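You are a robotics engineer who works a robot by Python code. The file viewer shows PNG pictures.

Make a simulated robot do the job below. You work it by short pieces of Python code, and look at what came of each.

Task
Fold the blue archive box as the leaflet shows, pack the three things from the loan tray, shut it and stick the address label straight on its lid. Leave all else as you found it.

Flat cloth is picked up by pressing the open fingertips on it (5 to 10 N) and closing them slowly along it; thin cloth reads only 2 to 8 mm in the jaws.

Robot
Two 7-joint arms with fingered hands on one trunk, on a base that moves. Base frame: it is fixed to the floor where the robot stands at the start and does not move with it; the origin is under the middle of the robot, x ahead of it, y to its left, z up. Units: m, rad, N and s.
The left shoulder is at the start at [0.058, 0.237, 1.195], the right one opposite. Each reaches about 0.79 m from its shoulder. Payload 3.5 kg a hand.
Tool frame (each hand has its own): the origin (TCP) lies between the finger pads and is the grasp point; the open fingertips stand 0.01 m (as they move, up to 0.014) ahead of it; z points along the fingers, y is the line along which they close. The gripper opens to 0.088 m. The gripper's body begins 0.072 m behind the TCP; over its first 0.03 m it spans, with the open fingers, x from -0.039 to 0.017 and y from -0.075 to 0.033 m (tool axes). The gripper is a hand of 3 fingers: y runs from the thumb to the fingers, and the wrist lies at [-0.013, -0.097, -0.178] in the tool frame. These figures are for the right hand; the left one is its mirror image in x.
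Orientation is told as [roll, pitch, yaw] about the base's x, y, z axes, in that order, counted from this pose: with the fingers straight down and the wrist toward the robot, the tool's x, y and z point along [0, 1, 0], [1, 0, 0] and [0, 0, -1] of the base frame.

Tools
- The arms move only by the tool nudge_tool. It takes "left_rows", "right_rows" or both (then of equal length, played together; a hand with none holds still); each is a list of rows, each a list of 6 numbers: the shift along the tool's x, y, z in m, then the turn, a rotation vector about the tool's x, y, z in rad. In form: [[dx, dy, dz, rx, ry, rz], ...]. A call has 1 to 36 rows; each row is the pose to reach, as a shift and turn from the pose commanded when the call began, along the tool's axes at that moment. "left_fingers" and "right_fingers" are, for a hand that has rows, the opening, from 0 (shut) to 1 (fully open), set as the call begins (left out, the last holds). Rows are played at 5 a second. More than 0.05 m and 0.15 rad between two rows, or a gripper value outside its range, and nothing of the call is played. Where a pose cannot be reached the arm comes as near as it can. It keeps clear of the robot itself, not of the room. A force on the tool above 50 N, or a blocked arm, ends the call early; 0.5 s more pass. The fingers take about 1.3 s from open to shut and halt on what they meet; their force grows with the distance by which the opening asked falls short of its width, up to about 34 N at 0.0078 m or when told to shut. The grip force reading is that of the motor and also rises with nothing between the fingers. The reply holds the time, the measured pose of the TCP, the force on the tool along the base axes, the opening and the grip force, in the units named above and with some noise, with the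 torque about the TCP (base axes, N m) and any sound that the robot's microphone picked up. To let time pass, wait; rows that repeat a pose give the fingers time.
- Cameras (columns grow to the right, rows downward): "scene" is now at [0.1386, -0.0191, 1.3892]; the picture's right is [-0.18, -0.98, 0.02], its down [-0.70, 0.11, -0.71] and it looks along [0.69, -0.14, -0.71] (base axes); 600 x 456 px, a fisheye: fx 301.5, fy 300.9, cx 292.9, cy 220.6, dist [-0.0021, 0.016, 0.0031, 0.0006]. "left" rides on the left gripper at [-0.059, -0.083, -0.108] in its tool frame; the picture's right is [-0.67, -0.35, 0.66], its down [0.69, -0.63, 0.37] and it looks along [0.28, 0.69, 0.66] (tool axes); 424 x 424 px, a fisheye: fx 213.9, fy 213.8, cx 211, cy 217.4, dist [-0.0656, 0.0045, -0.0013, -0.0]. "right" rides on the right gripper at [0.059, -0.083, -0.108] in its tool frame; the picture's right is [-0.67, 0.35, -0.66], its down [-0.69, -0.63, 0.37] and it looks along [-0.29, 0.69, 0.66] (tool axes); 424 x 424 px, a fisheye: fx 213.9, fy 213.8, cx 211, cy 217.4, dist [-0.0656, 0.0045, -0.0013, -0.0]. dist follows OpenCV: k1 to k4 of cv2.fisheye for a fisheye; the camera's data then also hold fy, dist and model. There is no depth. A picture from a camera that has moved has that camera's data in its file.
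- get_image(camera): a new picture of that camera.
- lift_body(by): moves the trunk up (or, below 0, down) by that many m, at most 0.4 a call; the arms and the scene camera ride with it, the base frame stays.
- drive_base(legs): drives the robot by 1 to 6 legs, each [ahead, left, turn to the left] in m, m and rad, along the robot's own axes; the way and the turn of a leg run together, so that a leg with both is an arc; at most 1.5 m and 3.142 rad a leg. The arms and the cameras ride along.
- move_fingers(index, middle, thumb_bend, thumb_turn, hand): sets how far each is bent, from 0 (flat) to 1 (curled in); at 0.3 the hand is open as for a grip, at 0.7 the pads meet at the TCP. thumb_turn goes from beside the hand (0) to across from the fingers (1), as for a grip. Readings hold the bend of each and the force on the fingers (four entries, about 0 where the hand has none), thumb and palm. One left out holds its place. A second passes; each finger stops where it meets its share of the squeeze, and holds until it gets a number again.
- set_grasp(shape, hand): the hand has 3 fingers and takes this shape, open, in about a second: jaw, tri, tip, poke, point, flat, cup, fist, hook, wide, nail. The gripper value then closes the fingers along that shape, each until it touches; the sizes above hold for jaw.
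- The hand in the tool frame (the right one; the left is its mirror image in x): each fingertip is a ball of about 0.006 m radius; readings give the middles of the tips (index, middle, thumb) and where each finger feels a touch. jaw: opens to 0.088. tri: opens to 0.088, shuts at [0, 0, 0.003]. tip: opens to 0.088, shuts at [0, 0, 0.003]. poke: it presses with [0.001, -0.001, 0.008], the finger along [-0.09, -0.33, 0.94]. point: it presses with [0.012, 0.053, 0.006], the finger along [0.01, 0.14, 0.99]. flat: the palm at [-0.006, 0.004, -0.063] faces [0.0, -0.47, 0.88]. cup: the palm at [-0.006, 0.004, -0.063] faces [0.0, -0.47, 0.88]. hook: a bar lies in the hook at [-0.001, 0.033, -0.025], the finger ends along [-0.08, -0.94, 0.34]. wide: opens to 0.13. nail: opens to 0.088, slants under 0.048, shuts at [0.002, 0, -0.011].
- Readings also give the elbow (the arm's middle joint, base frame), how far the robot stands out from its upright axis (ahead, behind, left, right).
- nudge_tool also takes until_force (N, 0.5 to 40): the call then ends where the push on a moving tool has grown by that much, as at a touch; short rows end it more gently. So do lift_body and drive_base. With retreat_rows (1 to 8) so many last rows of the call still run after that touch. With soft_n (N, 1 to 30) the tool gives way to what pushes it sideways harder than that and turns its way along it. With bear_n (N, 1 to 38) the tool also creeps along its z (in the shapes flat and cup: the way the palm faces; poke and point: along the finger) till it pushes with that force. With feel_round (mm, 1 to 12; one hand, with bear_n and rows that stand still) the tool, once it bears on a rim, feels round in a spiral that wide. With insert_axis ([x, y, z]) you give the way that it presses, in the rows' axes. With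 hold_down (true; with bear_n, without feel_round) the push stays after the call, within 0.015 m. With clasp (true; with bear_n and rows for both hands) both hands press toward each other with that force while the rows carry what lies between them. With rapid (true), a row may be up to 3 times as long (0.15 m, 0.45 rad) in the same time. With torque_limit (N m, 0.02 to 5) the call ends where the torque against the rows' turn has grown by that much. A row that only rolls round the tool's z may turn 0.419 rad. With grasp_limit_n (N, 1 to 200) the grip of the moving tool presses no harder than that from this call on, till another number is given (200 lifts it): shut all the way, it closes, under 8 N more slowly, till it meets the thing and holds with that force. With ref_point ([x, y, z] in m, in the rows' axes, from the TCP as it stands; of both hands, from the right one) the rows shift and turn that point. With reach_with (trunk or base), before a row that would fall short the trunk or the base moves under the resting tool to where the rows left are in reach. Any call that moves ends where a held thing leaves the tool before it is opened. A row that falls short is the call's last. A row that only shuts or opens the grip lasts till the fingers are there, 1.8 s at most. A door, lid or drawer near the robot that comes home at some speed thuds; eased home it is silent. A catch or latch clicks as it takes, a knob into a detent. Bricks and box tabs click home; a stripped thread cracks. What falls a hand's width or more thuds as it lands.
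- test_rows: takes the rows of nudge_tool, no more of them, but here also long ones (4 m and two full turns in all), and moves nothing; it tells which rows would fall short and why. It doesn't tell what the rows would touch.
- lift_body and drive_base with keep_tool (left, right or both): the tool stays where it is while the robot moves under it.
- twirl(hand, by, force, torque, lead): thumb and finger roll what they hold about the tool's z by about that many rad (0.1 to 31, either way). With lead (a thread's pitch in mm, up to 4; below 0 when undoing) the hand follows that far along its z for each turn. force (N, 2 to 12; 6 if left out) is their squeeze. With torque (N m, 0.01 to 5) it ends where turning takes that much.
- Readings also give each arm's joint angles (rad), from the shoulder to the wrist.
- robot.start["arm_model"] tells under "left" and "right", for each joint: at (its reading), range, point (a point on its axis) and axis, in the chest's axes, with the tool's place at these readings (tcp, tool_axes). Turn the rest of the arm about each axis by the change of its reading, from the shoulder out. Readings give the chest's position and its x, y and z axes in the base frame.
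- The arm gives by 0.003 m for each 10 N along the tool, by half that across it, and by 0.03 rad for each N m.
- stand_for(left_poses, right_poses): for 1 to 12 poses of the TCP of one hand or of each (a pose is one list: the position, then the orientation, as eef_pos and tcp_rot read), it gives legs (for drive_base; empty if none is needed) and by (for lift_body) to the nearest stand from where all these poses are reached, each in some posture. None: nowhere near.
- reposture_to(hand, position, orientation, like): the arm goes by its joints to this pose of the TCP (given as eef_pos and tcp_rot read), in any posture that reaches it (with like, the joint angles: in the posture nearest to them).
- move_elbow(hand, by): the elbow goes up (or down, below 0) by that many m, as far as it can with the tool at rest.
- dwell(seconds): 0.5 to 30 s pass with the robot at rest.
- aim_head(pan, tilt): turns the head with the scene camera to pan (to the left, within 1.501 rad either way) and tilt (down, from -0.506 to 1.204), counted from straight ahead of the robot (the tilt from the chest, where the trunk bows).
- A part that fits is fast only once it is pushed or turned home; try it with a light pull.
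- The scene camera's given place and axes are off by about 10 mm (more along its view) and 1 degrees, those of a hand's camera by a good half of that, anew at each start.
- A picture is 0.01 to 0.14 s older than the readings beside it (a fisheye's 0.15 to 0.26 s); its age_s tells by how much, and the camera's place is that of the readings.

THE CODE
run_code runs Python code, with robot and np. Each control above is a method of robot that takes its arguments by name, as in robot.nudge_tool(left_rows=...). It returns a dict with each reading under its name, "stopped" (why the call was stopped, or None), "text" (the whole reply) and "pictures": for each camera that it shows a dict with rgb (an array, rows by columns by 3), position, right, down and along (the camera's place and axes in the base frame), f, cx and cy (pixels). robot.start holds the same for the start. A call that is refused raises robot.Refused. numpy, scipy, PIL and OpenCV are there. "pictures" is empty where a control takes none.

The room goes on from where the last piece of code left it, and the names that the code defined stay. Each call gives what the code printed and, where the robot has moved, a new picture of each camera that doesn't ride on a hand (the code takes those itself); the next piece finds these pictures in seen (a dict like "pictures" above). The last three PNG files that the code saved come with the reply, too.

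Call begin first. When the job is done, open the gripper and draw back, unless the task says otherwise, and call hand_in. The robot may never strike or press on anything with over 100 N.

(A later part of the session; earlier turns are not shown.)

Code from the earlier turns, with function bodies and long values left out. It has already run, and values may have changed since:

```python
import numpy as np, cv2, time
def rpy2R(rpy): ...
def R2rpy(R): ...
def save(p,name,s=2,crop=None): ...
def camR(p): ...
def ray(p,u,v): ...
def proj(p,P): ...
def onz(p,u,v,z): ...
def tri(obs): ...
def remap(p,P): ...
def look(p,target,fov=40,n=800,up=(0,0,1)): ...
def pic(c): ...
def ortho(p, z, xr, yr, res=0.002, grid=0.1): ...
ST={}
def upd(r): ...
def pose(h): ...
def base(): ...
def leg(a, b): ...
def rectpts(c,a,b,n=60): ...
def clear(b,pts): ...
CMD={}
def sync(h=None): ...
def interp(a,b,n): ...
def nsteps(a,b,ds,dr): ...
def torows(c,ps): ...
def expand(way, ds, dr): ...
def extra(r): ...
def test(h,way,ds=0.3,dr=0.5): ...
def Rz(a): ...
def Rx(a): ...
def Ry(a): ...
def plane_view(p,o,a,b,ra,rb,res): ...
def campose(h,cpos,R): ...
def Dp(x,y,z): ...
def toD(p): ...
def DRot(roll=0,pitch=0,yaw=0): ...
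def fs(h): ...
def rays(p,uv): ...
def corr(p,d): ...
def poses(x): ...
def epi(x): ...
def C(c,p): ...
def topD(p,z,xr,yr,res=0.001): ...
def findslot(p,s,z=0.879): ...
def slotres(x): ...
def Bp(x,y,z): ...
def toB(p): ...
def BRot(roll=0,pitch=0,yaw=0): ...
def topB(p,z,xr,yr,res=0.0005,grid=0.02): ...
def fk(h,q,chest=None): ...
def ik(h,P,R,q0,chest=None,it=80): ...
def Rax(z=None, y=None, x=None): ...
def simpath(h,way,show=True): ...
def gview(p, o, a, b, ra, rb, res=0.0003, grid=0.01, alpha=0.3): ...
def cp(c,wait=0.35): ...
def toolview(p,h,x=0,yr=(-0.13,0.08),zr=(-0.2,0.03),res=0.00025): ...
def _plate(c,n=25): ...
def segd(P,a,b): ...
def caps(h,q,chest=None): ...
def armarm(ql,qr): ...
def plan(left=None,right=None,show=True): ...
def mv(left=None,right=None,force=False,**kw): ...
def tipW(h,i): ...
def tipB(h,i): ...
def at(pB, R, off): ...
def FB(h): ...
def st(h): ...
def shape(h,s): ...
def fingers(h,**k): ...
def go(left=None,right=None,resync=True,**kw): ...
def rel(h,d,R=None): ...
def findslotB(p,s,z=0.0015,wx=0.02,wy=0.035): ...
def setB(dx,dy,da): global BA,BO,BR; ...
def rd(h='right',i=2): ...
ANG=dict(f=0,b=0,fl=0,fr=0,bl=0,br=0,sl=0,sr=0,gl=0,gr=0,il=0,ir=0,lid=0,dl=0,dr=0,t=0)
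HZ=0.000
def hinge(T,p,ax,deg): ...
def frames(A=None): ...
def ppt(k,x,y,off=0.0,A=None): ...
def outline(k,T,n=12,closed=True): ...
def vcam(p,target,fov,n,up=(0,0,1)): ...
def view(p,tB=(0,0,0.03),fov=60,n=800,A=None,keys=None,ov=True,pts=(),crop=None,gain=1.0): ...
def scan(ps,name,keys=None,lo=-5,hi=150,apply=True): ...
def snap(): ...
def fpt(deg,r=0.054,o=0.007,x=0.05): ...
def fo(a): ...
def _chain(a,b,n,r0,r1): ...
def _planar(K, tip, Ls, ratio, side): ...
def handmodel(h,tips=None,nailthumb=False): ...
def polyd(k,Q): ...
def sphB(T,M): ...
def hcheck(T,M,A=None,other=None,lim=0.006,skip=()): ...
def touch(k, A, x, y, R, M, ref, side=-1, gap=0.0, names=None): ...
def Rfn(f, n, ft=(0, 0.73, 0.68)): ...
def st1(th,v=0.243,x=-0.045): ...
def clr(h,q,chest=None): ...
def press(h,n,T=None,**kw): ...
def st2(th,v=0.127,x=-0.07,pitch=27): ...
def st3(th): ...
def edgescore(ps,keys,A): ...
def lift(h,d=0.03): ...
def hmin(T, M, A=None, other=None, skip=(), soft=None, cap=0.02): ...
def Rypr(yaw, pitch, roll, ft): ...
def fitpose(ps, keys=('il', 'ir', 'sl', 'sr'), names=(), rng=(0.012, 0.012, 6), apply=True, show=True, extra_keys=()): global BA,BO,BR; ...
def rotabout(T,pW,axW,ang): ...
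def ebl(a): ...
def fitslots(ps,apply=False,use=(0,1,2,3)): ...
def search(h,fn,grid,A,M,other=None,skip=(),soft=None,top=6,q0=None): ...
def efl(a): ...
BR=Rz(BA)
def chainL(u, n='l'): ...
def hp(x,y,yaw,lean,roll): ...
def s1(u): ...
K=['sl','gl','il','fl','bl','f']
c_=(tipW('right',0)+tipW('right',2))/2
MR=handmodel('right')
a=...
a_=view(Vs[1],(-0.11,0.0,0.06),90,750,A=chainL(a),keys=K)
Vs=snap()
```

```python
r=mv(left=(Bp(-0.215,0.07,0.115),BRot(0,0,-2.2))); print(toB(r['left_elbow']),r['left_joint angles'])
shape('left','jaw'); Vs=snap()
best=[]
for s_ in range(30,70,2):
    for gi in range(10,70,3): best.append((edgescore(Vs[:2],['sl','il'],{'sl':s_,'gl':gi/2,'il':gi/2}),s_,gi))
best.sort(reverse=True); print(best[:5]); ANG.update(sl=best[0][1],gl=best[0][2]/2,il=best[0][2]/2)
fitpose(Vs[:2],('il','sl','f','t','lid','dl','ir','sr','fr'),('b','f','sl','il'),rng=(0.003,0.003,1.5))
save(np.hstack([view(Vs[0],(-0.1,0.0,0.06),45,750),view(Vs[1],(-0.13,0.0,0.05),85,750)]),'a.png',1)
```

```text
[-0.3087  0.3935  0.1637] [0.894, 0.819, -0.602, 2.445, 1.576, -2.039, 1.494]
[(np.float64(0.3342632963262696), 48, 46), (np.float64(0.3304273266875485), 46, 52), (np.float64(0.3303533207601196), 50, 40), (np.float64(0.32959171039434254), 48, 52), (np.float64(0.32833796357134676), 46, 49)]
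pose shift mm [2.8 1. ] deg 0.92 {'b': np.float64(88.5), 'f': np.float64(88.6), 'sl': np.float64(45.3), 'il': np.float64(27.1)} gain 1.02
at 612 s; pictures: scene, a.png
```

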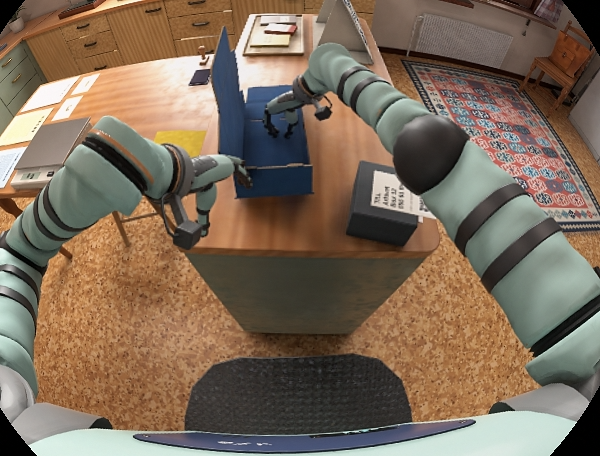

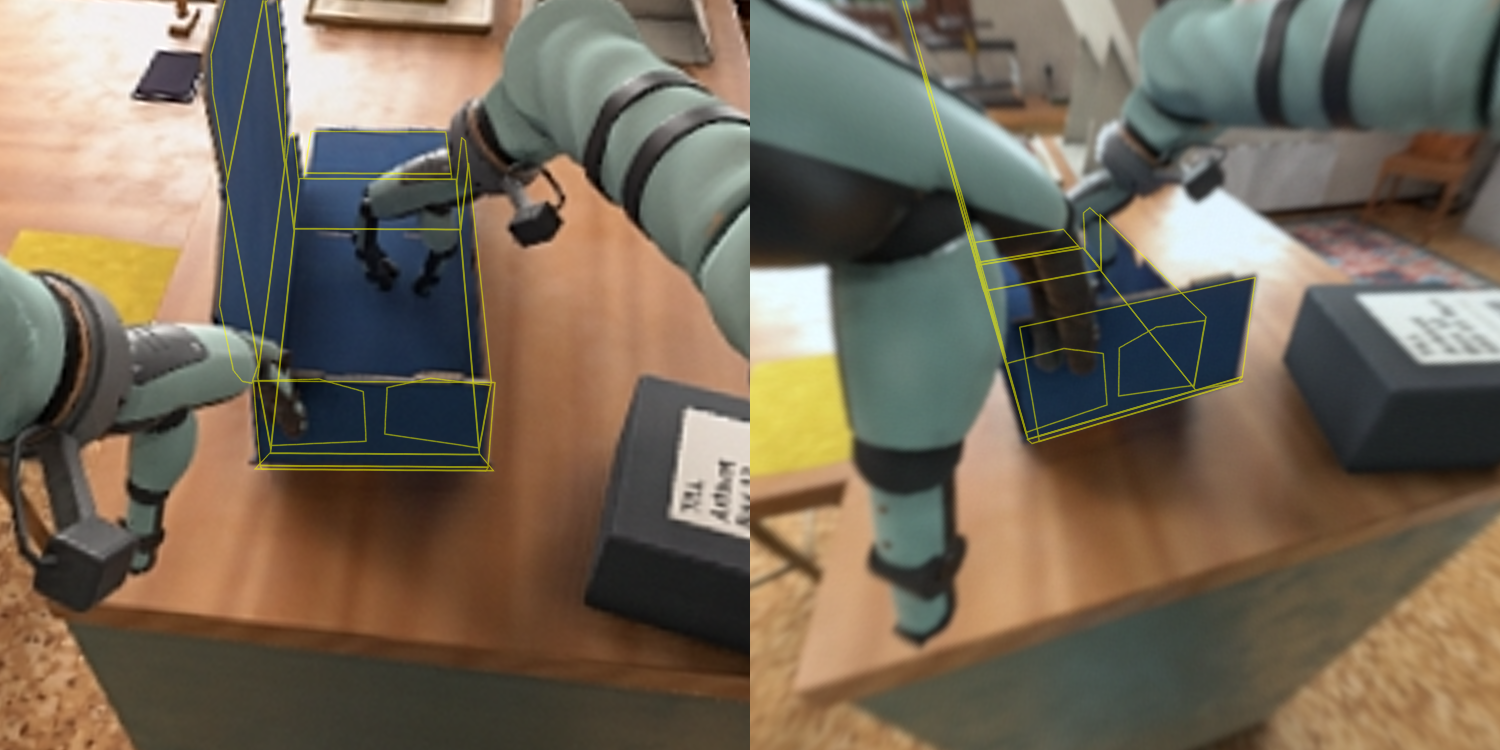

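```python
src=r'''
def jawtips(h,val):
    s=1 if h=='right' else -1; d=0.006+0.044*val
    return np.array([[s*0.005,d,0.003],[-s*0.009,d+0.0005,0.003],[0,-d-0.0005,0.002]])
def rollA(phi,n,gi0=70):
    # angles of the side chain for a total inner-wall angle phi
    if phi<91+gi0: s=phi-gi0; gi=gi0
    else: s=91-min(1,max(0,(phi-180)/40)); gi=phi-s
    return {'s'+n:s,'g'+n:gi/2,'i'+n:gi/2}
def rollpose(h,n,phi,y=0.0,dyaw=0.0):
    sg=-1 if n=='l' else 1; A=rollA(phi,n); rho=np.interp(phi,[100,180,270],[0.054,0.049,0.041]); gap=np.interp(phi,[170,215],[0.0012,0])
    F=frames(A)['i'+n]; Pf=(F@[sg*(0.191+rho),y,HZ-0.007-gap,1])[:3]
    if phi<=175:
        val=np.interp(phi,[150,175],[0.9,0.75]); pt=np.interp(phi,[110,175],[-0.05,-0.33])
    else:
        zt=min(np.interp(phi,[175,215,270],[0.057,0.047,0.03]),Pf[2]+0.002); xt=0.1215+np.interp(phi,[175,192],[0.009,0])
        Pt=np.array([sg*xt,y,zt]); d=Pf-Pt; val=(np.linalg.norm(d)-0.0125)/0.088; pt=-np.arctan2(d[2],abs(d[0]))
    R=BRot(0,pt,sg*np.pi/2+dyaw); tp=jawtips(h,val)
    return at(Pf,R,(tp[0]+tp[1])/2),float(np.clip(val,0,1)),A
'''
open('h19.py','w').write(src); exec(src)
setB(-0.001,0.0015,0); MR=handmodel('right')
for phi in (95,115,135,155,175,185,200,215,230,245,260,270):
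    T_,val,A_=rollpose('left','l',phi); M_=handmodel('left',jawtips('left',val))
    print(phi,round(val,2),toB(T_[0]).round(3),R2rpy(T_[1]).round(2)[1],hcheck(T_,M_,A_,(pose('right'),MR),lim=0.005),hcheck(pose('right'),MR,A_,lim=0.006,skip=('base','table','f')))
plan(left=[rollpose('left','l',p)[0] for p in (95,135,175,215,270)])
```

```text
95 0.9 [-0.23  -0.002  0.091] -0.05 {'mdtip-il': 1, 'ixtip-il': 1, 'md-il': -3, 'ix-il': 1} {}
115 0.9 [-0.195 -0.002  0.108] -0.07 {'mdtip-il': 1, 'ixtip-il': 1, 'md-il': 1, 'ix-il': 4} {}
135 0.9 [-0.157 -0.002  0.108] -0.16 {'mdtip-il': 1, 'ixtip-il': 1, 'md-il': 4} {}
155 0.87 [-0.118 -0.002  0.096] -0.24 {'mdtip-il': 1, 'ixtip-il': 1} {}
175 0.75 [-0.098 -0.002  0.077] -0.33 {'mdtip-il': 1, 'ixtip-il': 1} {}
185 0.66 [-0.093 -0.002  0.069] -0.33 {'mdtip-il': 1, 'ixtip-il': 1} {}
200 0.57 [-0.092 -0.002  0.06 ] -0.21 {'thtip-sl': 1, 'mdtip-il': 1, 'ixtip-il': 0} {}
215 0.49 [-0.094 -0.002  0.052] -0.08 {'thtip-sl': 0, 'th-sl': 4, 'mdtip-il': 0, 'ixtip-il': 0} {}
230 0.41 [-0.097 -0.002  0.045] 0.02 {'thtip-sl': 0, 'th-sl': 3, 'mdtip-il': 0, 'ixtip-il': 0} {}
245 0.31 [-0.102 -0.002  0.038] 0.05 {'thtip-sl': 0, 'th-sl': 4, 'mdtip-il': 0, 'ixtip-il': 0} {}
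260 0.19 [-0.107 -0.002  0.033] 0.07 {'ixtip-fl': 2, 'thtip-sl': 0, 'th-sl': 3, 'mdtip-il': 0, 'ixtip-il': 0} {}
270 0.11 [-0.11  -0.002  0.031] 0.09 {'ixtip-fl': -6, 'ix-fl': 0, 'mdtip-bl': 2, 'thtip-sl': 0, 'th-sl': 3, 'mdtip-il': 0, 'ixtip-il': 0} {}
left {'ik': 0.0, 'leaflet': 0.502, 'holder': 0.083, 'table': 0.078} q [ 1.18  0.53 -1.04  1.8   1.33 -2.04  2.06] elbow [-0.25  0.29  0.18]
arm-arm 0.044
at 612 s; pictures: none, as the robot has not moved
```

```python
T0,val,_=rollpose('left','l',88)
r=mv(left=(T0[0]+BR@[-0.012,0.0,0.012],BRot(0,0,-1.75)),lf=0.9); r=mv(left=T0); print(r['left_joint angles'])
def rl(h): print(ST[h+'_width'],'tips',[tipB(h,i).round(3)[[0,2]].tolist() for i in range(3)],'F',FB(h).round(1),'ff',np.array(ST[h+'_finger forces'])[[0,1,4]],ST[h+'_grasp_force'])
r=mv(left=[rollpose('left','l',p)[0] for p in np.arange(95,151,5)],resync=False,hold=1); rl('left')
for phi in (158,167,175,183,190):
    T_,val,A_=rollpose('left','l',phi); r=mv(left=T_,lf=val,resync=False,hold=1,grasp_limit_n=7); print(phi,end=' '); rl('left')
    if r['stopped'] or np.linalg.norm(FB('left'))>8: break
Vs=snap(); save(np.hstack([view(Vs[0],(-0.1,0.0,0.06),35,700,A=A_,keys=K),view(Vs[1],(-0.1,0.0,0.05),80,700,A=A_,keys=K)]),'a.png',1)
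```

```text
[1.546, 0.585, -1.388, 2.337, 1.71, -2.367, 2.946]
0.0786 tips [[-0.088, 0.106], [-0.084, 0.109], [-0.174, 0.09]] F [-1.1  0.3 -0.1] ff [0.  0.7 0.1] 0.1
158 0.0725 tips [[-0.071, 0.104], [-0.072, 0.104], [-0.153, 0.083]] F [-0.4  0.   0. ] ff [0.1 0.6 0. ] 0.1
167 0.0678 tips [[-0.065, 0.097], [-0.064, 0.098], [-0.144, 0.074]] F [-0.5  0.6  0.8] ff [0.1 0.9 0. ] 0.1
175 0.064 tips [[-0.061, 0.09], [-0.061, 0.091], [-0.136, 0.066]] F [-1.5 -0.   1.1] ff [0.  1.5 0. ] 0.1
183 0.0581 tips [[-0.058, 0.081], [-0.058, 0.081], [-0.126, 0.058]] F [-0.3 -0.3  0.8] ff [0.  1.4 0. ] 0.0
190 0.0539 tips [[-0.06, 0.077], [-0.059, 0.076], [-0.123, 0.057]] F [-1.  -0.6  1. ] ff [0.  1.4 0.1] 0.0
at 622 s; pictures: scene, a.png
```

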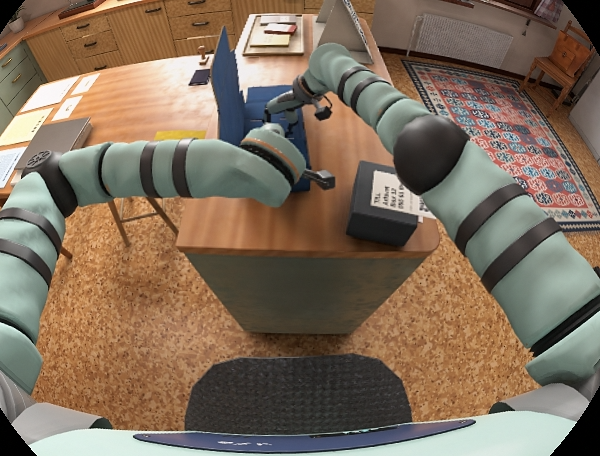

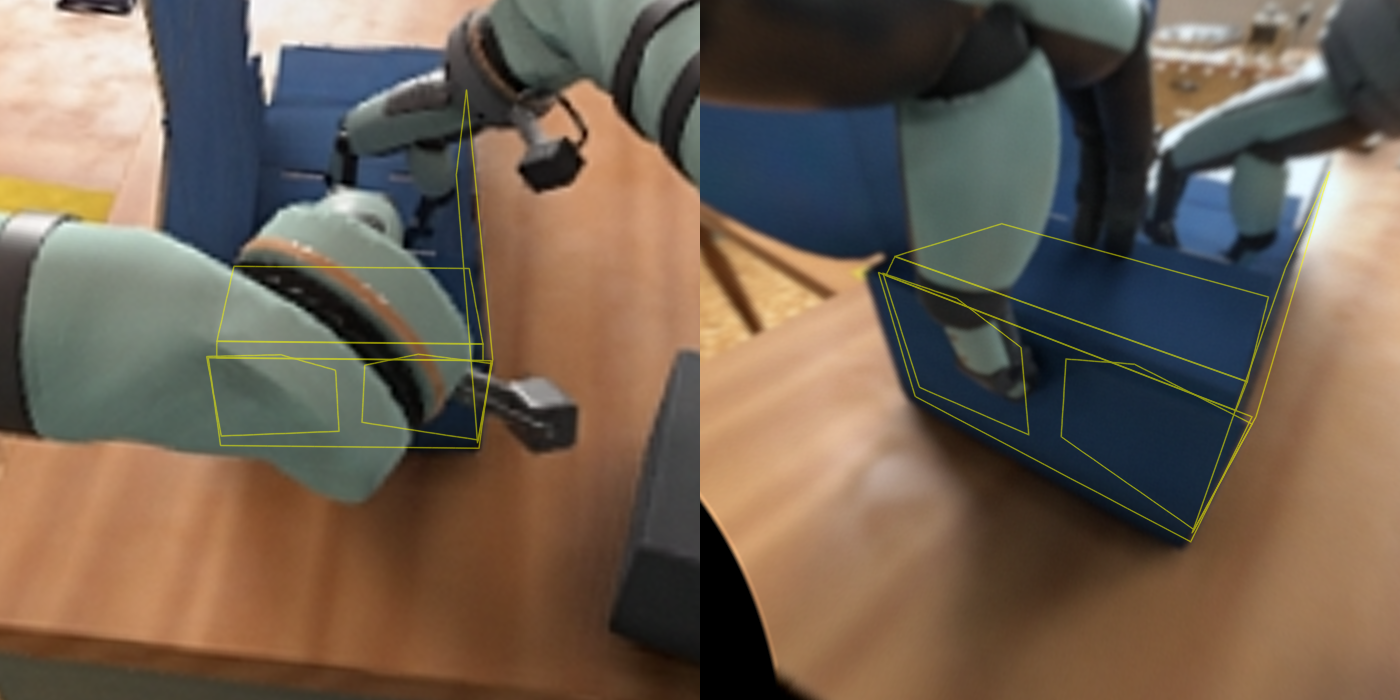

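```python
for phi in (198,206,214,222,230,238,245,252):
    T_,val,A_=rollpose('left','l',phi); r=mv(left=T_,lf=val,resync=False,hold=1); print(phi,end=' '); rl('left')
    if r['stopped'] or np.linalg.norm(FB('left'))>8: break
Vs=snap(); save(np.hstack([view(Vs[2],(-0.07,0.0,0.03),60,700,A=A_,keys=K),view(Vs[1],(-0.1,0.0,0.04),80,700,A=A_,keys=K)]),'a.png',1)
```

```text
198 0.051 tips [[-0.06, 0.071], [-0.062, 0.071], [-0.122, 0.056]] F [-1.1 -0.1  2.5] ff [0.1 1.4 0.5] 0.0
206 0.0427 tips [[-0.068, 0.062], [-0.068, 0.062], [-0.123, 0.053]] F [-3.2 -0.4  2.1] ff [0.7 1.1 3.9] 2.4
214 0.0439 tips [[-0.066, 0.055], [-0.065, 0.056], [-0.123, 0.051]] F [-0.3 -0.1  1. ] ff [0.  1.3 0.7] 0.0
222 0.038 tips [[-0.072, 0.051], [-0.07, 0.051], [-0.121, 0.051]] F [-2.   0.5  1. ] ff [0.8 0.9 3.7] 2.7
230 0.0356 tips [[-0.076, 0.046], [-0.074, 0.046], [-0.121, 0.048]] F [-1.8 -0.6  2.7] ff [1.1 1.  2.6] 1.9
238 0.0308 tips [[-0.082, 0.041], [-0.08, 0.042], [-0.122, 0.043]] F [-1.7  0.1  4.7] ff [1.8 1.1 5.1] 3.8
245 0.029 tips [[-0.083, 0.038], [-0.082, 0.038], [-0.121, 0.04]] F [-3.4 -0.2  4.9] ff [2.8 0.6 6.3] 6.9
252 0.025 tips [[-0.087, 0.035], [-0.085, 0.035], [-0.121, 0.038]] F [-2.  -1.1  4.4] ff [2.7 0.3 4.9] 7.1
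at 629 s; pictures: scene, a.png
```

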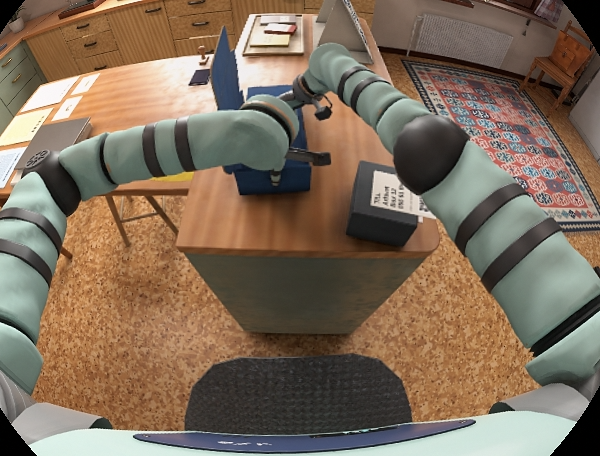

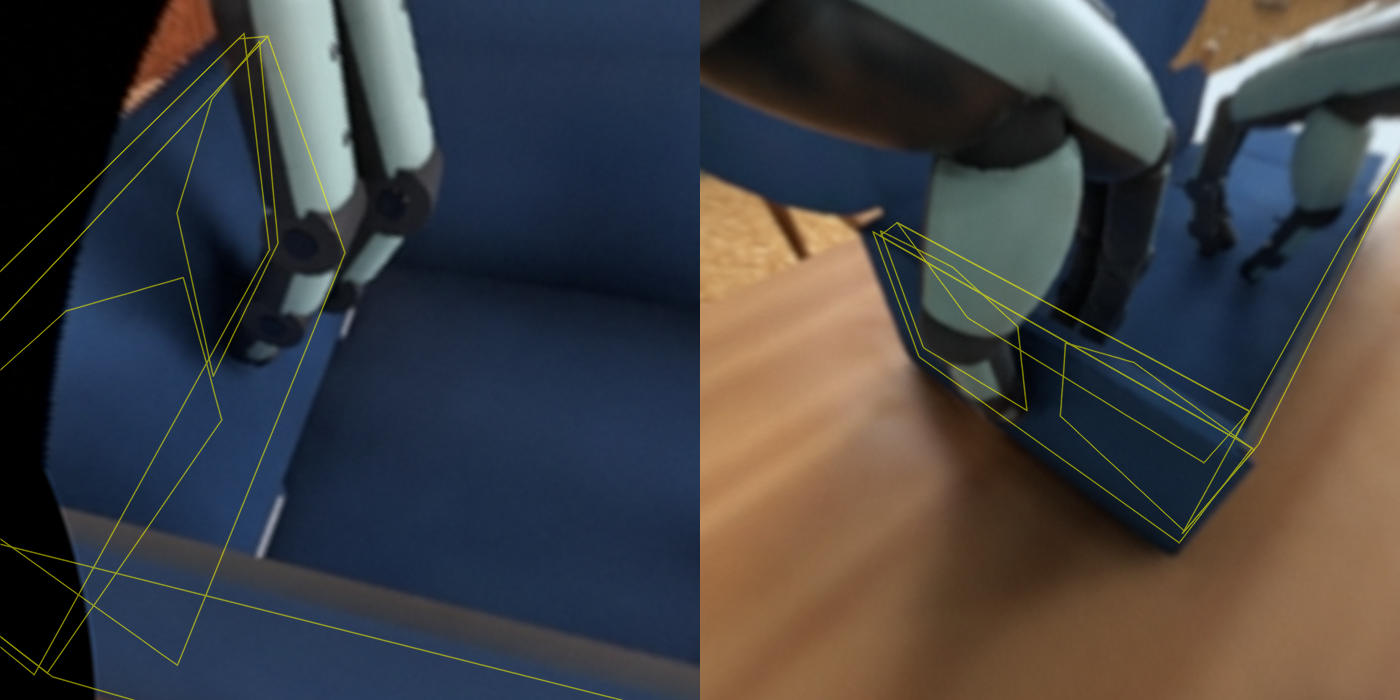

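```python
for phi in (257,262,267,270):
    T_,val,A_=rollpose('left','l',phi); r=mv(left=T_,lf=max(0,val-(0.03 if phi==270 else 0)),resync=False,hold=2,grasp_limit_n=16); print(phi,end=' '); rl('left')
    if r['stopped'] or np.linalg.norm(FB('left'))>12: break
Vs=snap(); save(np.hstack([view(Vs[2],(-0.07,0.0,0.03),60,700,A=A_,keys=K,ov=False),view(Vs[1],(-0.1,0.0,0.04),80,700,A=A_,keys=K,ov=False)]),'a.png',1)
```

```text
257 0.0201 tips [[-0.093, 0.036], [-0.092, 0.035], [-0.122, 0.038]] F [-0.9 -2.3  6.9] ff [6.5 3.1 9.7] 7.7
262 0.0196 tips [[-0.092, 0.035], [-0.09, 0.035], [-0.12, 0.036]] F [ 1.6 -1.4  8.7] ff [10.2  6.3 13.5] 15.8
267 0.0189 tips [[-0.095, 0.035], [-0.093, 0.034], [-0.122, 0.036]] F [ 7.  -1.8 11.5] ff [12.   8.5 12.4] 15.9
at 632 s; pictures: scene, a.png
```

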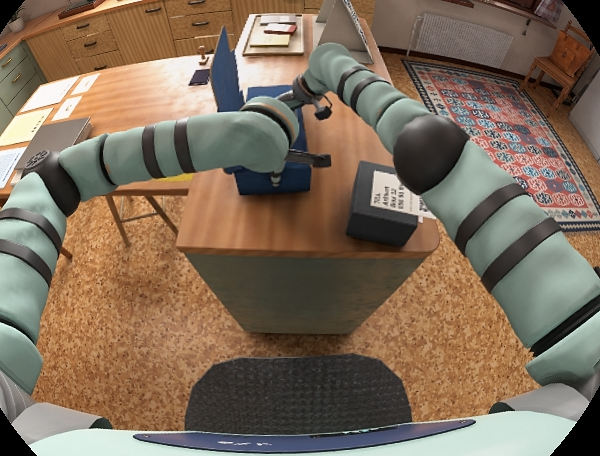

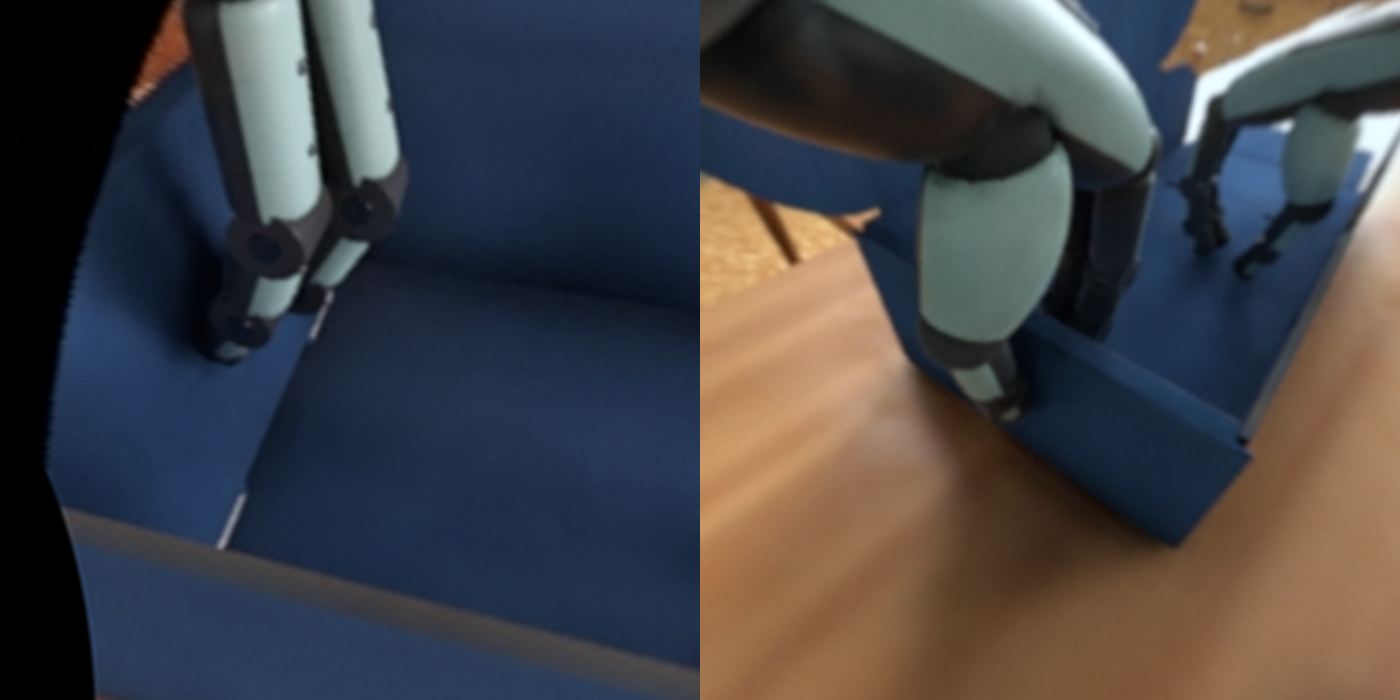

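```python
for i in range(8):
    F=FB('left'); d=np.clip([F[0]*0.0003,F[1]*0.0002,(F[2]+1.5)*0.0003],-0.002,0.002)
    r=go(left=rel('left',d),lf=0.05,resync=False,hold=2); rl('left'); e=extra(r)
    if 'click' in r['text'].lower(): print(e)
    if ST['left_width']<0.0115: break
Vs=snap(); save(np.hstack([view(Vs[2],(-0.07,0.0,0.03),60,700,A=A_,keys=K,ov=False),view(Vs[1],(-0.1,0.0,0.04),80,700,A=A_,keys=K,ov=False)]),'a.png',1)
```

```text
0.018 tips [[-0.095, 0.034], [-0.092, 0.036], [-0.121, 0.037]] F [-0.3 -1.1  7.6] ff [ 9.6  5.1 14.5] 15.5
0.0179 tips [[-0.095, 0.035], [-0.092, 0.036], [-0.121, 0.038]] F [-0.5  0.3  1.9] ff [ 8.6  4.6 14. ] 15.7
0.0185 tips [[-0.095, 0.035], [-0.093, 0.037], [-0.122, 0.039]] F [-0.1  0.8  0.3] ff [ 8.2  4.4 13. ] 16.1
0.0179 tips [[-0.095, 0.035], [-0.094, 0.037], [-0.122, 0.039]] F [0.7 1.8 0.5] ff [ 7.9  4.3 12.2] 16.2
0.0179 tips [[-0.095, 0.035], [-0.092, 0.035], [-0.122, 0.039]] F [ 2.1 -0.6  0.2] ff [ 8.   4.5 11.3] 16.5
0.016 tips [[-0.096, 0.038], [-0.095, 0.039], [-0.121, 0.041]] F [-0.2  1.5  0.2] ff [ 6.6  4.5 12.7] 16.0
0.0157 tips [[-0.095, 0.04], [-0.095, 0.04], [-0.121, 0.042]] F [-0.5 -0.   0.3] ff [ 6.5  4.1 12.7] 16.0
0.0137 tips [[-0.096, 0.039], [-0.095, 0.04], [-0.122, 0.041]] F [-1.   1.2 -0.1] ff [ 7.4  3.9 13. ] 16.3
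at 641 s; pictures: scene, a.png
```

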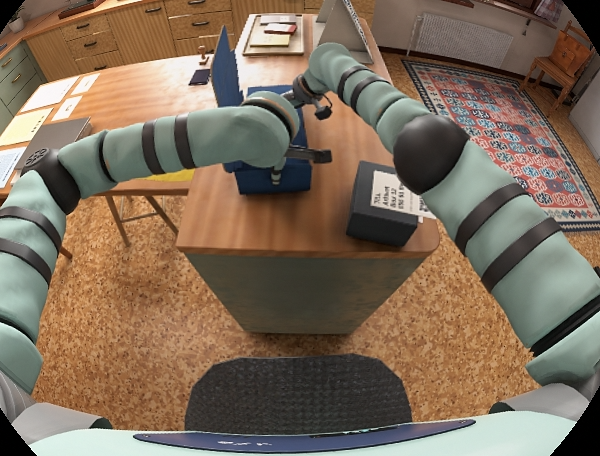

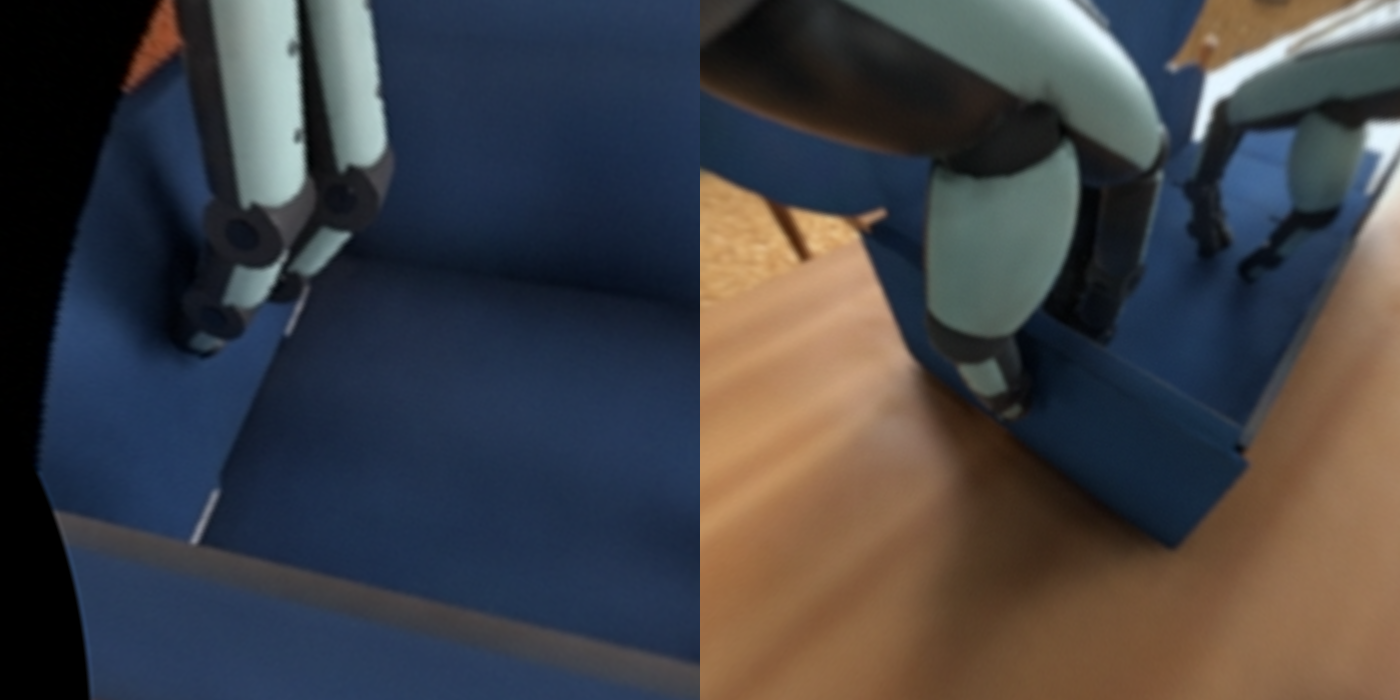

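```python
for g in (16,20,25,30,200):
    F=FB('left'); d=np.clip([F[0]*0.0003,F[1]*0.0002,F[2]*0.0003],-0.001,0.001)
    r=go(left=rel('left',d),lf=0.0,resync=False,hold=4,grasp_limit_n=g); rl('left'); e=extra(r); print('   ',[l for l in e.split(' / ') if 'joints allow' not in l])
    if 'click' in r['text'].lower(): break
Vs=snap(); save(np.hstack([view(Vs[2],(-0.07,0.0,0.03),60,700,A=A_,keys=K,ov=False),view(Vs[1],(-0.1,0.0,0.04),80,700,A=A_,keys=K,ov=False)]),'a.png',1)
```

```text
0.0136 tips [[-0.096, 0.039], [-0.095, 0.04], [-0.122, 0.041]] F [-0.7  0.9 -0.2] ff [ 7.4  3.8 13. ] 15.8
    []
0.0115 tips [[-0.1, 0.04], [-0.098, 0.04], [-0.12, 0.041]] F [-1.1 -1.1  0.2] ff [ 8.5  5.8 16.3] 20.6
    []
0.0072 tips [[-0.102, 0.041], [-0.101, 0.042], [-0.118, 0.042]] F [-2.8  1.   0.7] ff [11.7  6.2 20.2] 25.0
    []
0.0068 tips [[-0.102, 0.039], [-0.102, 0.04], [-0.119, 0.041]] F [-0.1 -0.2  0. ] ff [15.   8.4 23.5] 29.7
    []
0.005 tips [[-0.103, 0.04], [-0.103, 0.04], [-0.119, 0.041]] F [-0.1  0.7  0.3] ff [18.7 11.2 30. ] 34.1
    []
at 647 s; pictures: scene, a.png
```

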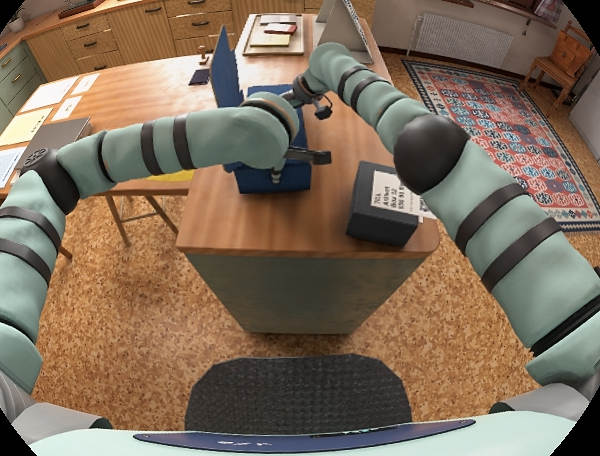

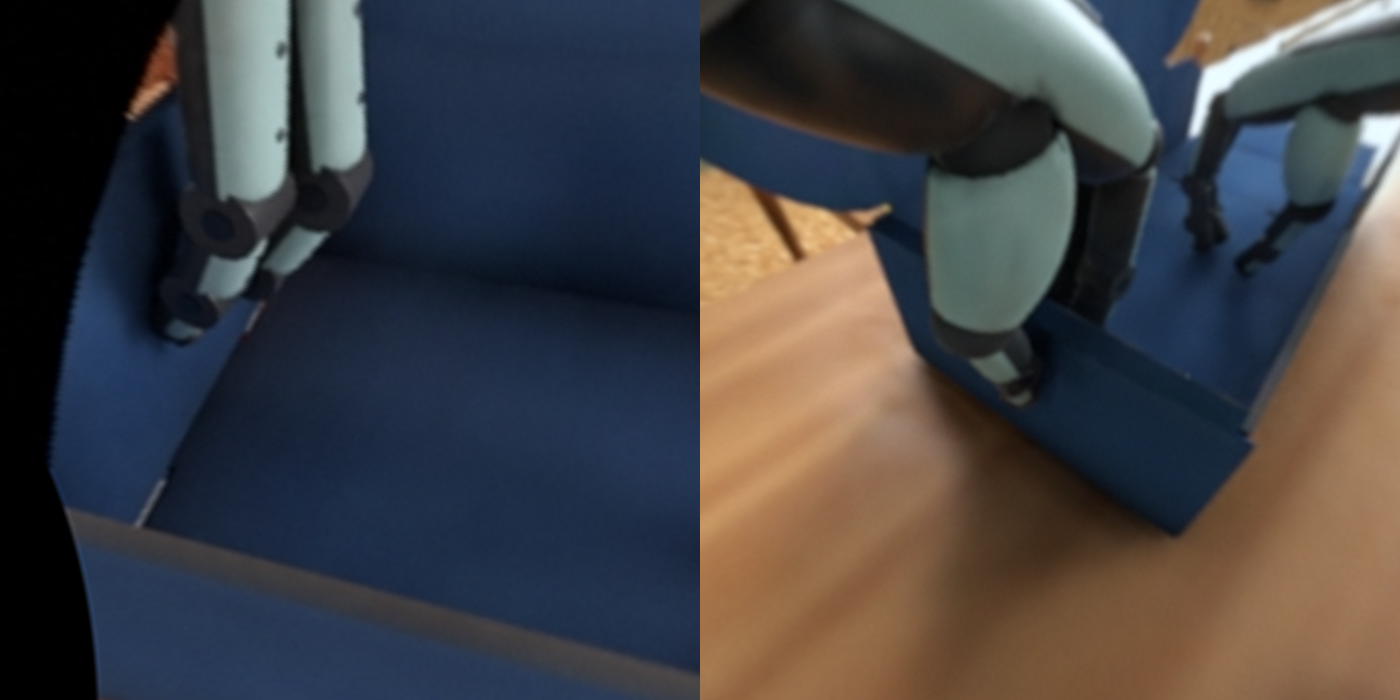

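```python
print([k for k in r.keys() if not k.startswith(('left_','right_'))])
save(np.hstack([view(Vs[2],(-0.105,0.0,0.005),42,750,ov=False,gain=2.2),view(Vs[1],(-0.11,-0.06,0.06),45,750,ov=False,gain=2.0)]),'a.png',1)
```

```text
['stopped', 'text', 'time', "left joints allow a turn about the tool's z of", 'trunk travel left (down, up)', 'robot x, y, heading', 'stands out', 'chest position', 'chest axes', 'head pan, tilt', 'pictures']
at 647 s; pictures: a.png
```

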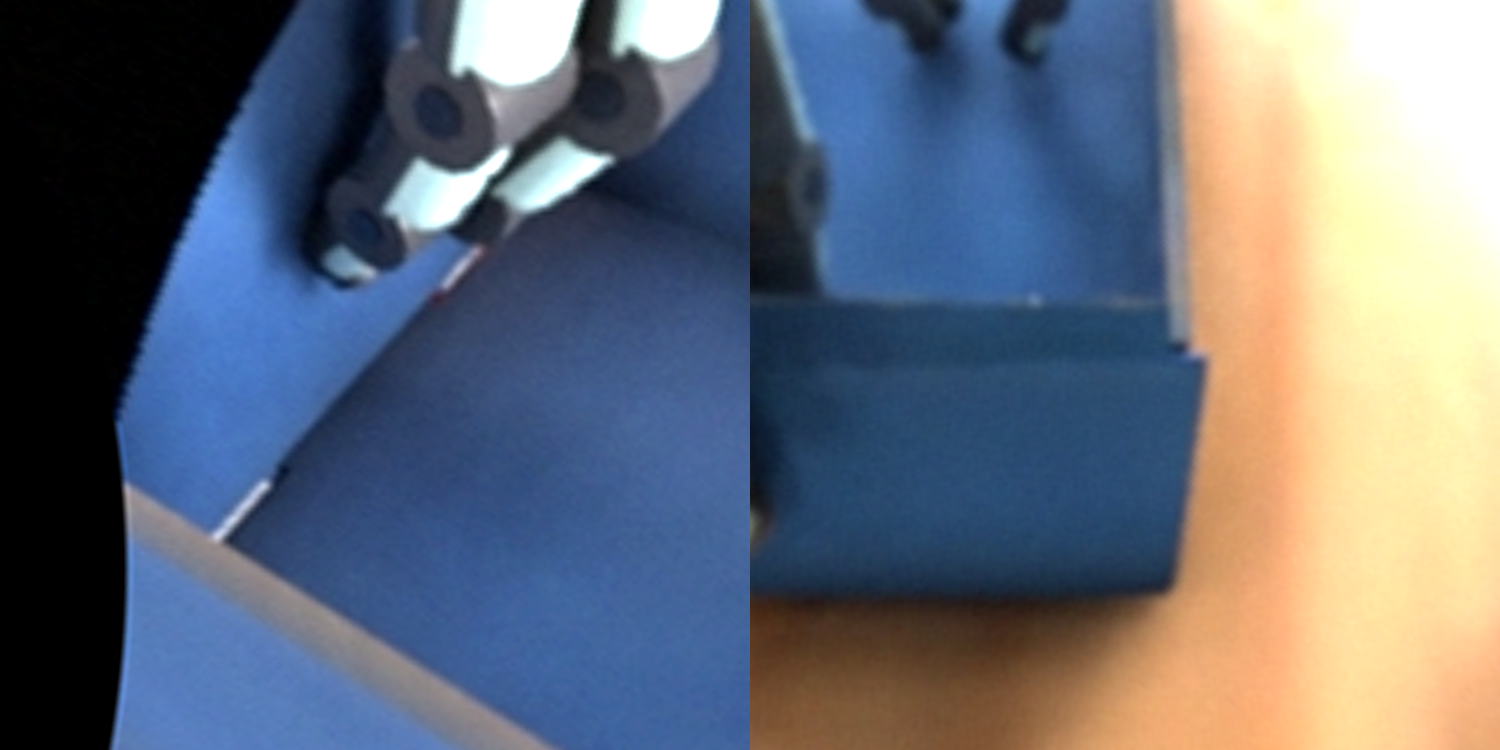

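```python
def say(r):
    L=[l for l in extra(r).split(' / ') if l and 'joints allow' not in l]
    if L: print('   >>',L)
for i in range(6):
    T_=rotabout(CMD['left'],tipW('left',2),BR[:,1],0.03); T_=(T_[0]+[0,0,-0.001],T_[1])
    r=go(left=T_,lf=0.0,resync=False,hold=2,grasp_limit_n=22); rl('left'); say(r)
    if 'click' in r['text'].lower() or FB('left')[2]>14: break
Vs=snap(); save(np.hstack([view(Vs[2],(-0.105,0.0,0.005),42,750,ov=False,gain=2.2),view(Vs[1],(-0.11,-0.06,0.06),45,750,ov=False,gain=2.0)]),'a.png',1)
```

```text
0.0047 tips [[-0.103, 0.039], [-0.102, 0.039], [-0.118, 0.04]] F [0.1 1.9 0.4] ff [15.4  6.2 22.1] 22.3
0.0052 tips [[-0.103, 0.037], [-0.103, 0.038], [-0.119, 0.04]] F [ 0.6 -0.8  2.4] ff [13.4  8.  20.2] 21.9
0.0061 tips [[-0.102, 0.037], [-0.101, 0.038], [-0.118, 0.04]] F [ 1.5 -4.3  6.1] ff [15.9  8.9 22.4] 22.2
0.0059 tips [[-0.101, 0.036], [-0.1, 0.036], [-0.117, 0.04]] F [ 0.4 -4.4  6.8] ff [14.5  8.9 21.9] 22.0
0.0059 tips [[-0.104, 0.036], [-0.103, 0.036], [-0.119, 0.04]] F [ 1.6 -5.6 10.8] ff [15.5 10.  23.4] 22.1
0.0064 tips [[-0.104, 0.036], [-0.102, 0.036], [-0.119, 0.04]] F [ 0.4 -5.  12.2] ff [15.6  9.1 23.3] 22.0
at 653 s; pictures: scene, a.png
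```

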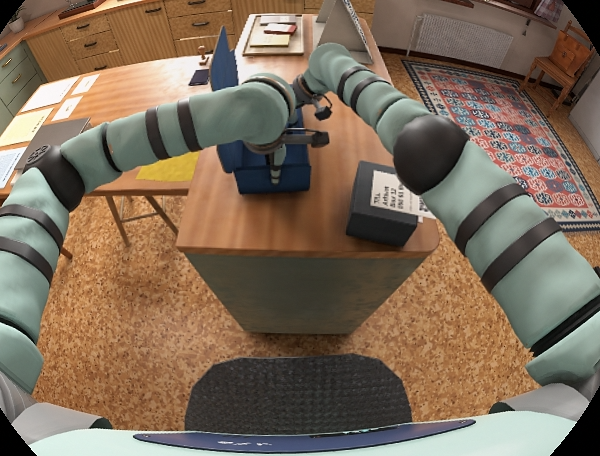

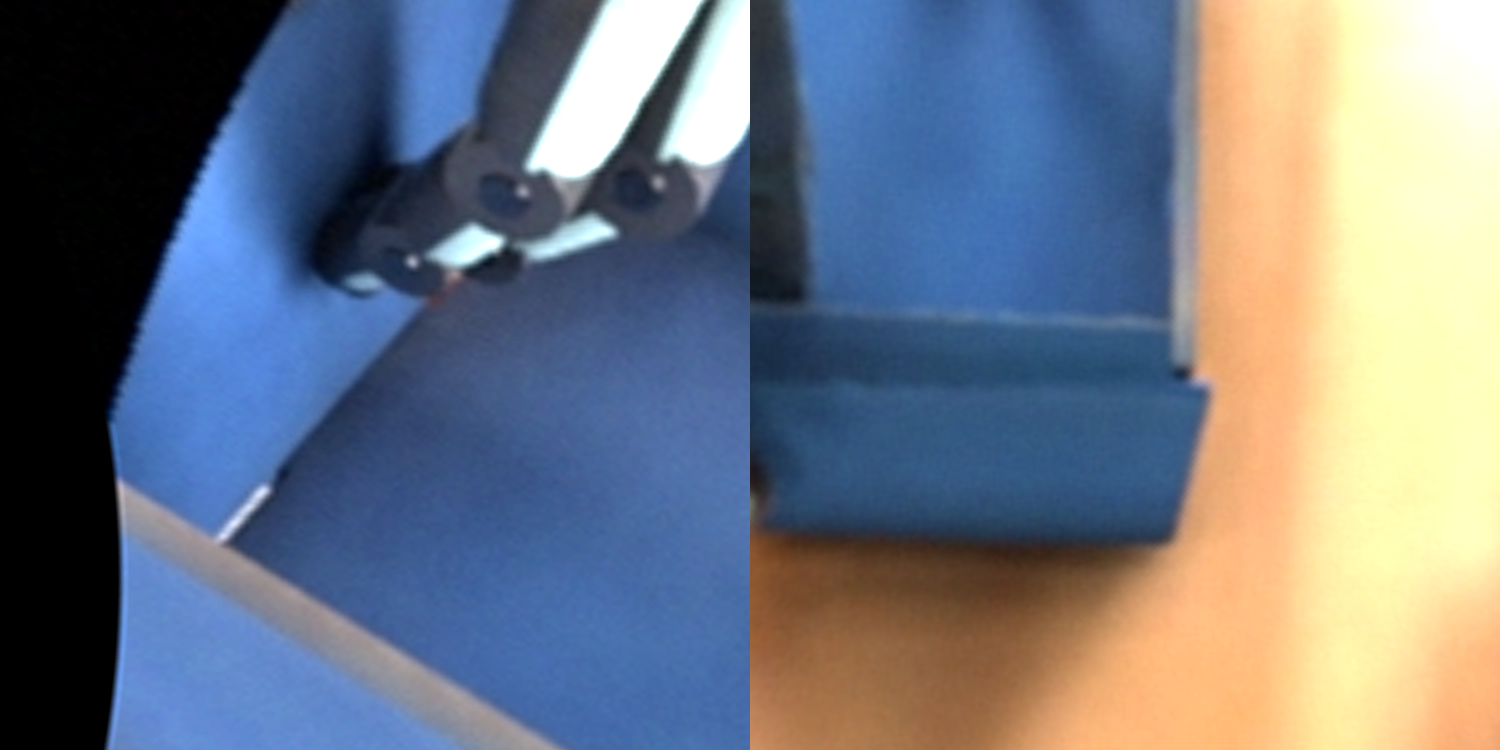

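```python
for g in (14,9,6,3):
    F=FB('left'); d=np.clip([F[0]*0.0003,F[1]*0.0003,(F[2]-0.5*g)*0.0003],-0.0015,0.0015)
    r=go(left=rel('left',d),lf=0.0,resync=False,hold=4,grasp_limit_n=g); rl('left'); say(r)
Vs=snap(); save(np.hstack([view(Vs[2],(-0.105,0.0,0.005),42,750,ov=False,gain=2.2),view(Vs[1],(-0.11,-0.06,0.06),45,750,ov=False,gain=2.0)]),'a.png',1)
```

```text
0.007 tips [[-0.102, 0.033], [-0.101, 0.034], [-0.118, 0.038]] F [-1.   0.9  9.2] ff [ 9.2  5.2 15.4] 14.1
   >> ['heard: click, click']
0.0061 tips [[-0.103, 0.035], [-0.103, 0.036], [-0.12, 0.039]] F [ 1.2 -0.8  6. ] ff [6.  4.4 9.2] 9.1
   >> ['heard: click, click']
0.007 tips [[-0.103, 0.035], [-0.101, 0.036], [-0.119, 0.04]] F [0.6 0.2 5.1] ff [3.8 2.9 6.6] 6.1
0.0059 tips [[-0.102, 0.033], [-0.101, 0.035], [-0.121, 0.041]] F [ 2.  -0.9  2. ] ff [2.7 2.  3.3] 3.0
   >> ['heard: click, click']
at 658 s; pictures: scene, a.png
```

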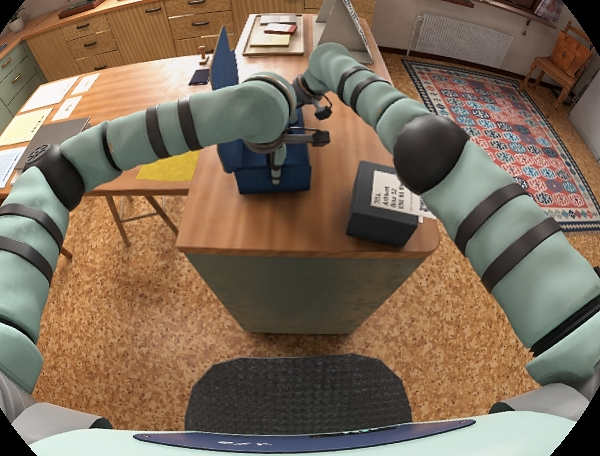

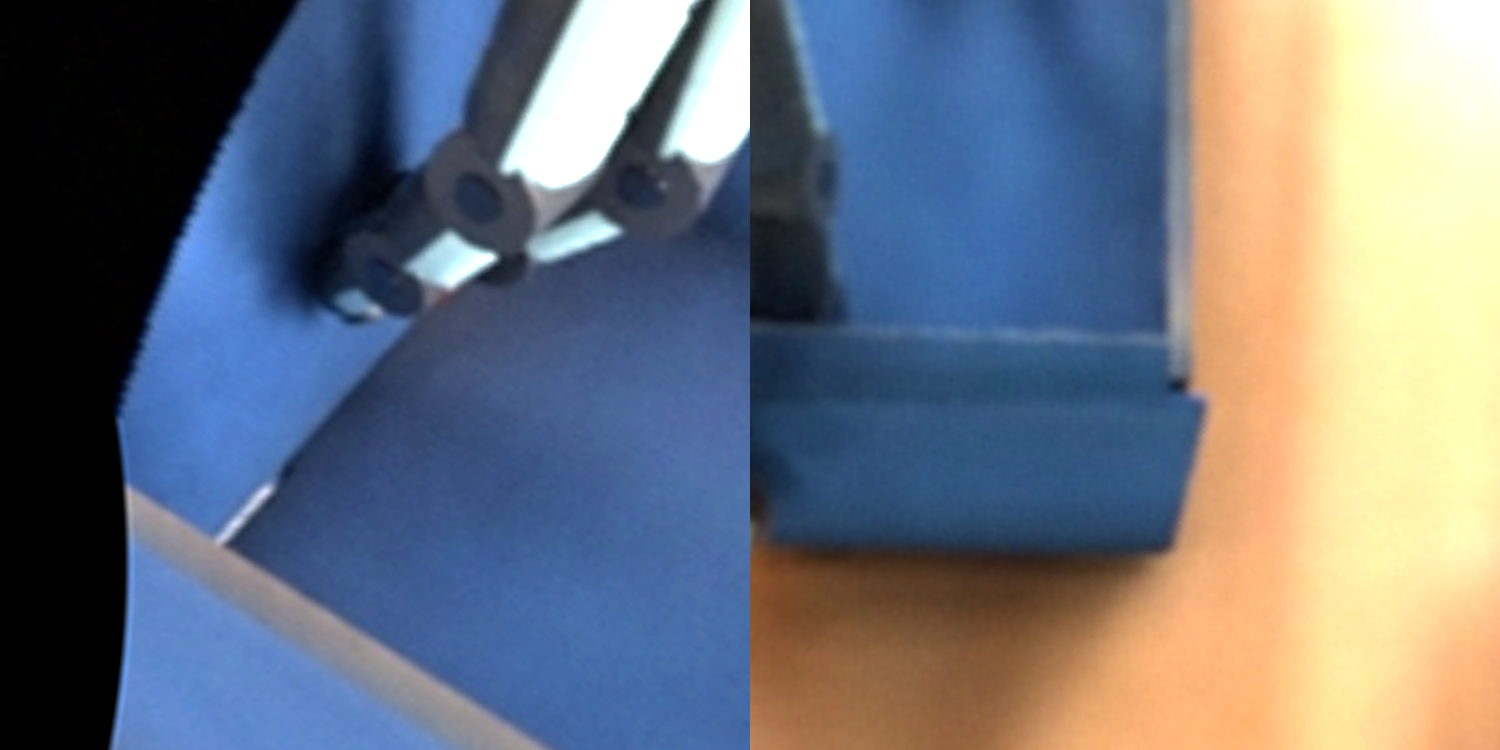

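```python
r=upd(robot.dwell(seconds=1.5)); rl('left'); say(r)
r=go(left=rel('left',(0,0,0.0005)),lf=0.18,resync=False,hold=4); rl('left'); say(r)
r=go(left=(None,None),lf=0.35,resync=False,hold=4); rl('left'); say(r)
Vs=snap(); save(np.hstack([view(Vs[2],(-0.105,0.0,0.015),50,750,ov=False,gain=2.2),view(Vs[1],(-0.11,-0.04,0.06),55,750,ov=False,gain=2.0)]),'a.png',1)
```

```text
0.0059 tips [[-0.102, 0.033], [-0.101, 0.034], [-0.121, 0.041]] F [ 0.5 -0.2  2.9] ff [2.5 1.7 3.6] 3.0
0.0143 tips [[-0.098, 0.033], [-0.097, 0.034], [-0.125, 0.041]] F [-0.2 -0.3  0.5] ff [0.  0.1 0.1] 0.0
0.0291 tips [[-0.091, 0.03], [-0.09, 0.032], [-0.131, 0.043]] F [-0.  -0.4  0.2] ff [0. 0. 0.] 0.1
at 663 s; pictures: scene, a.png
```

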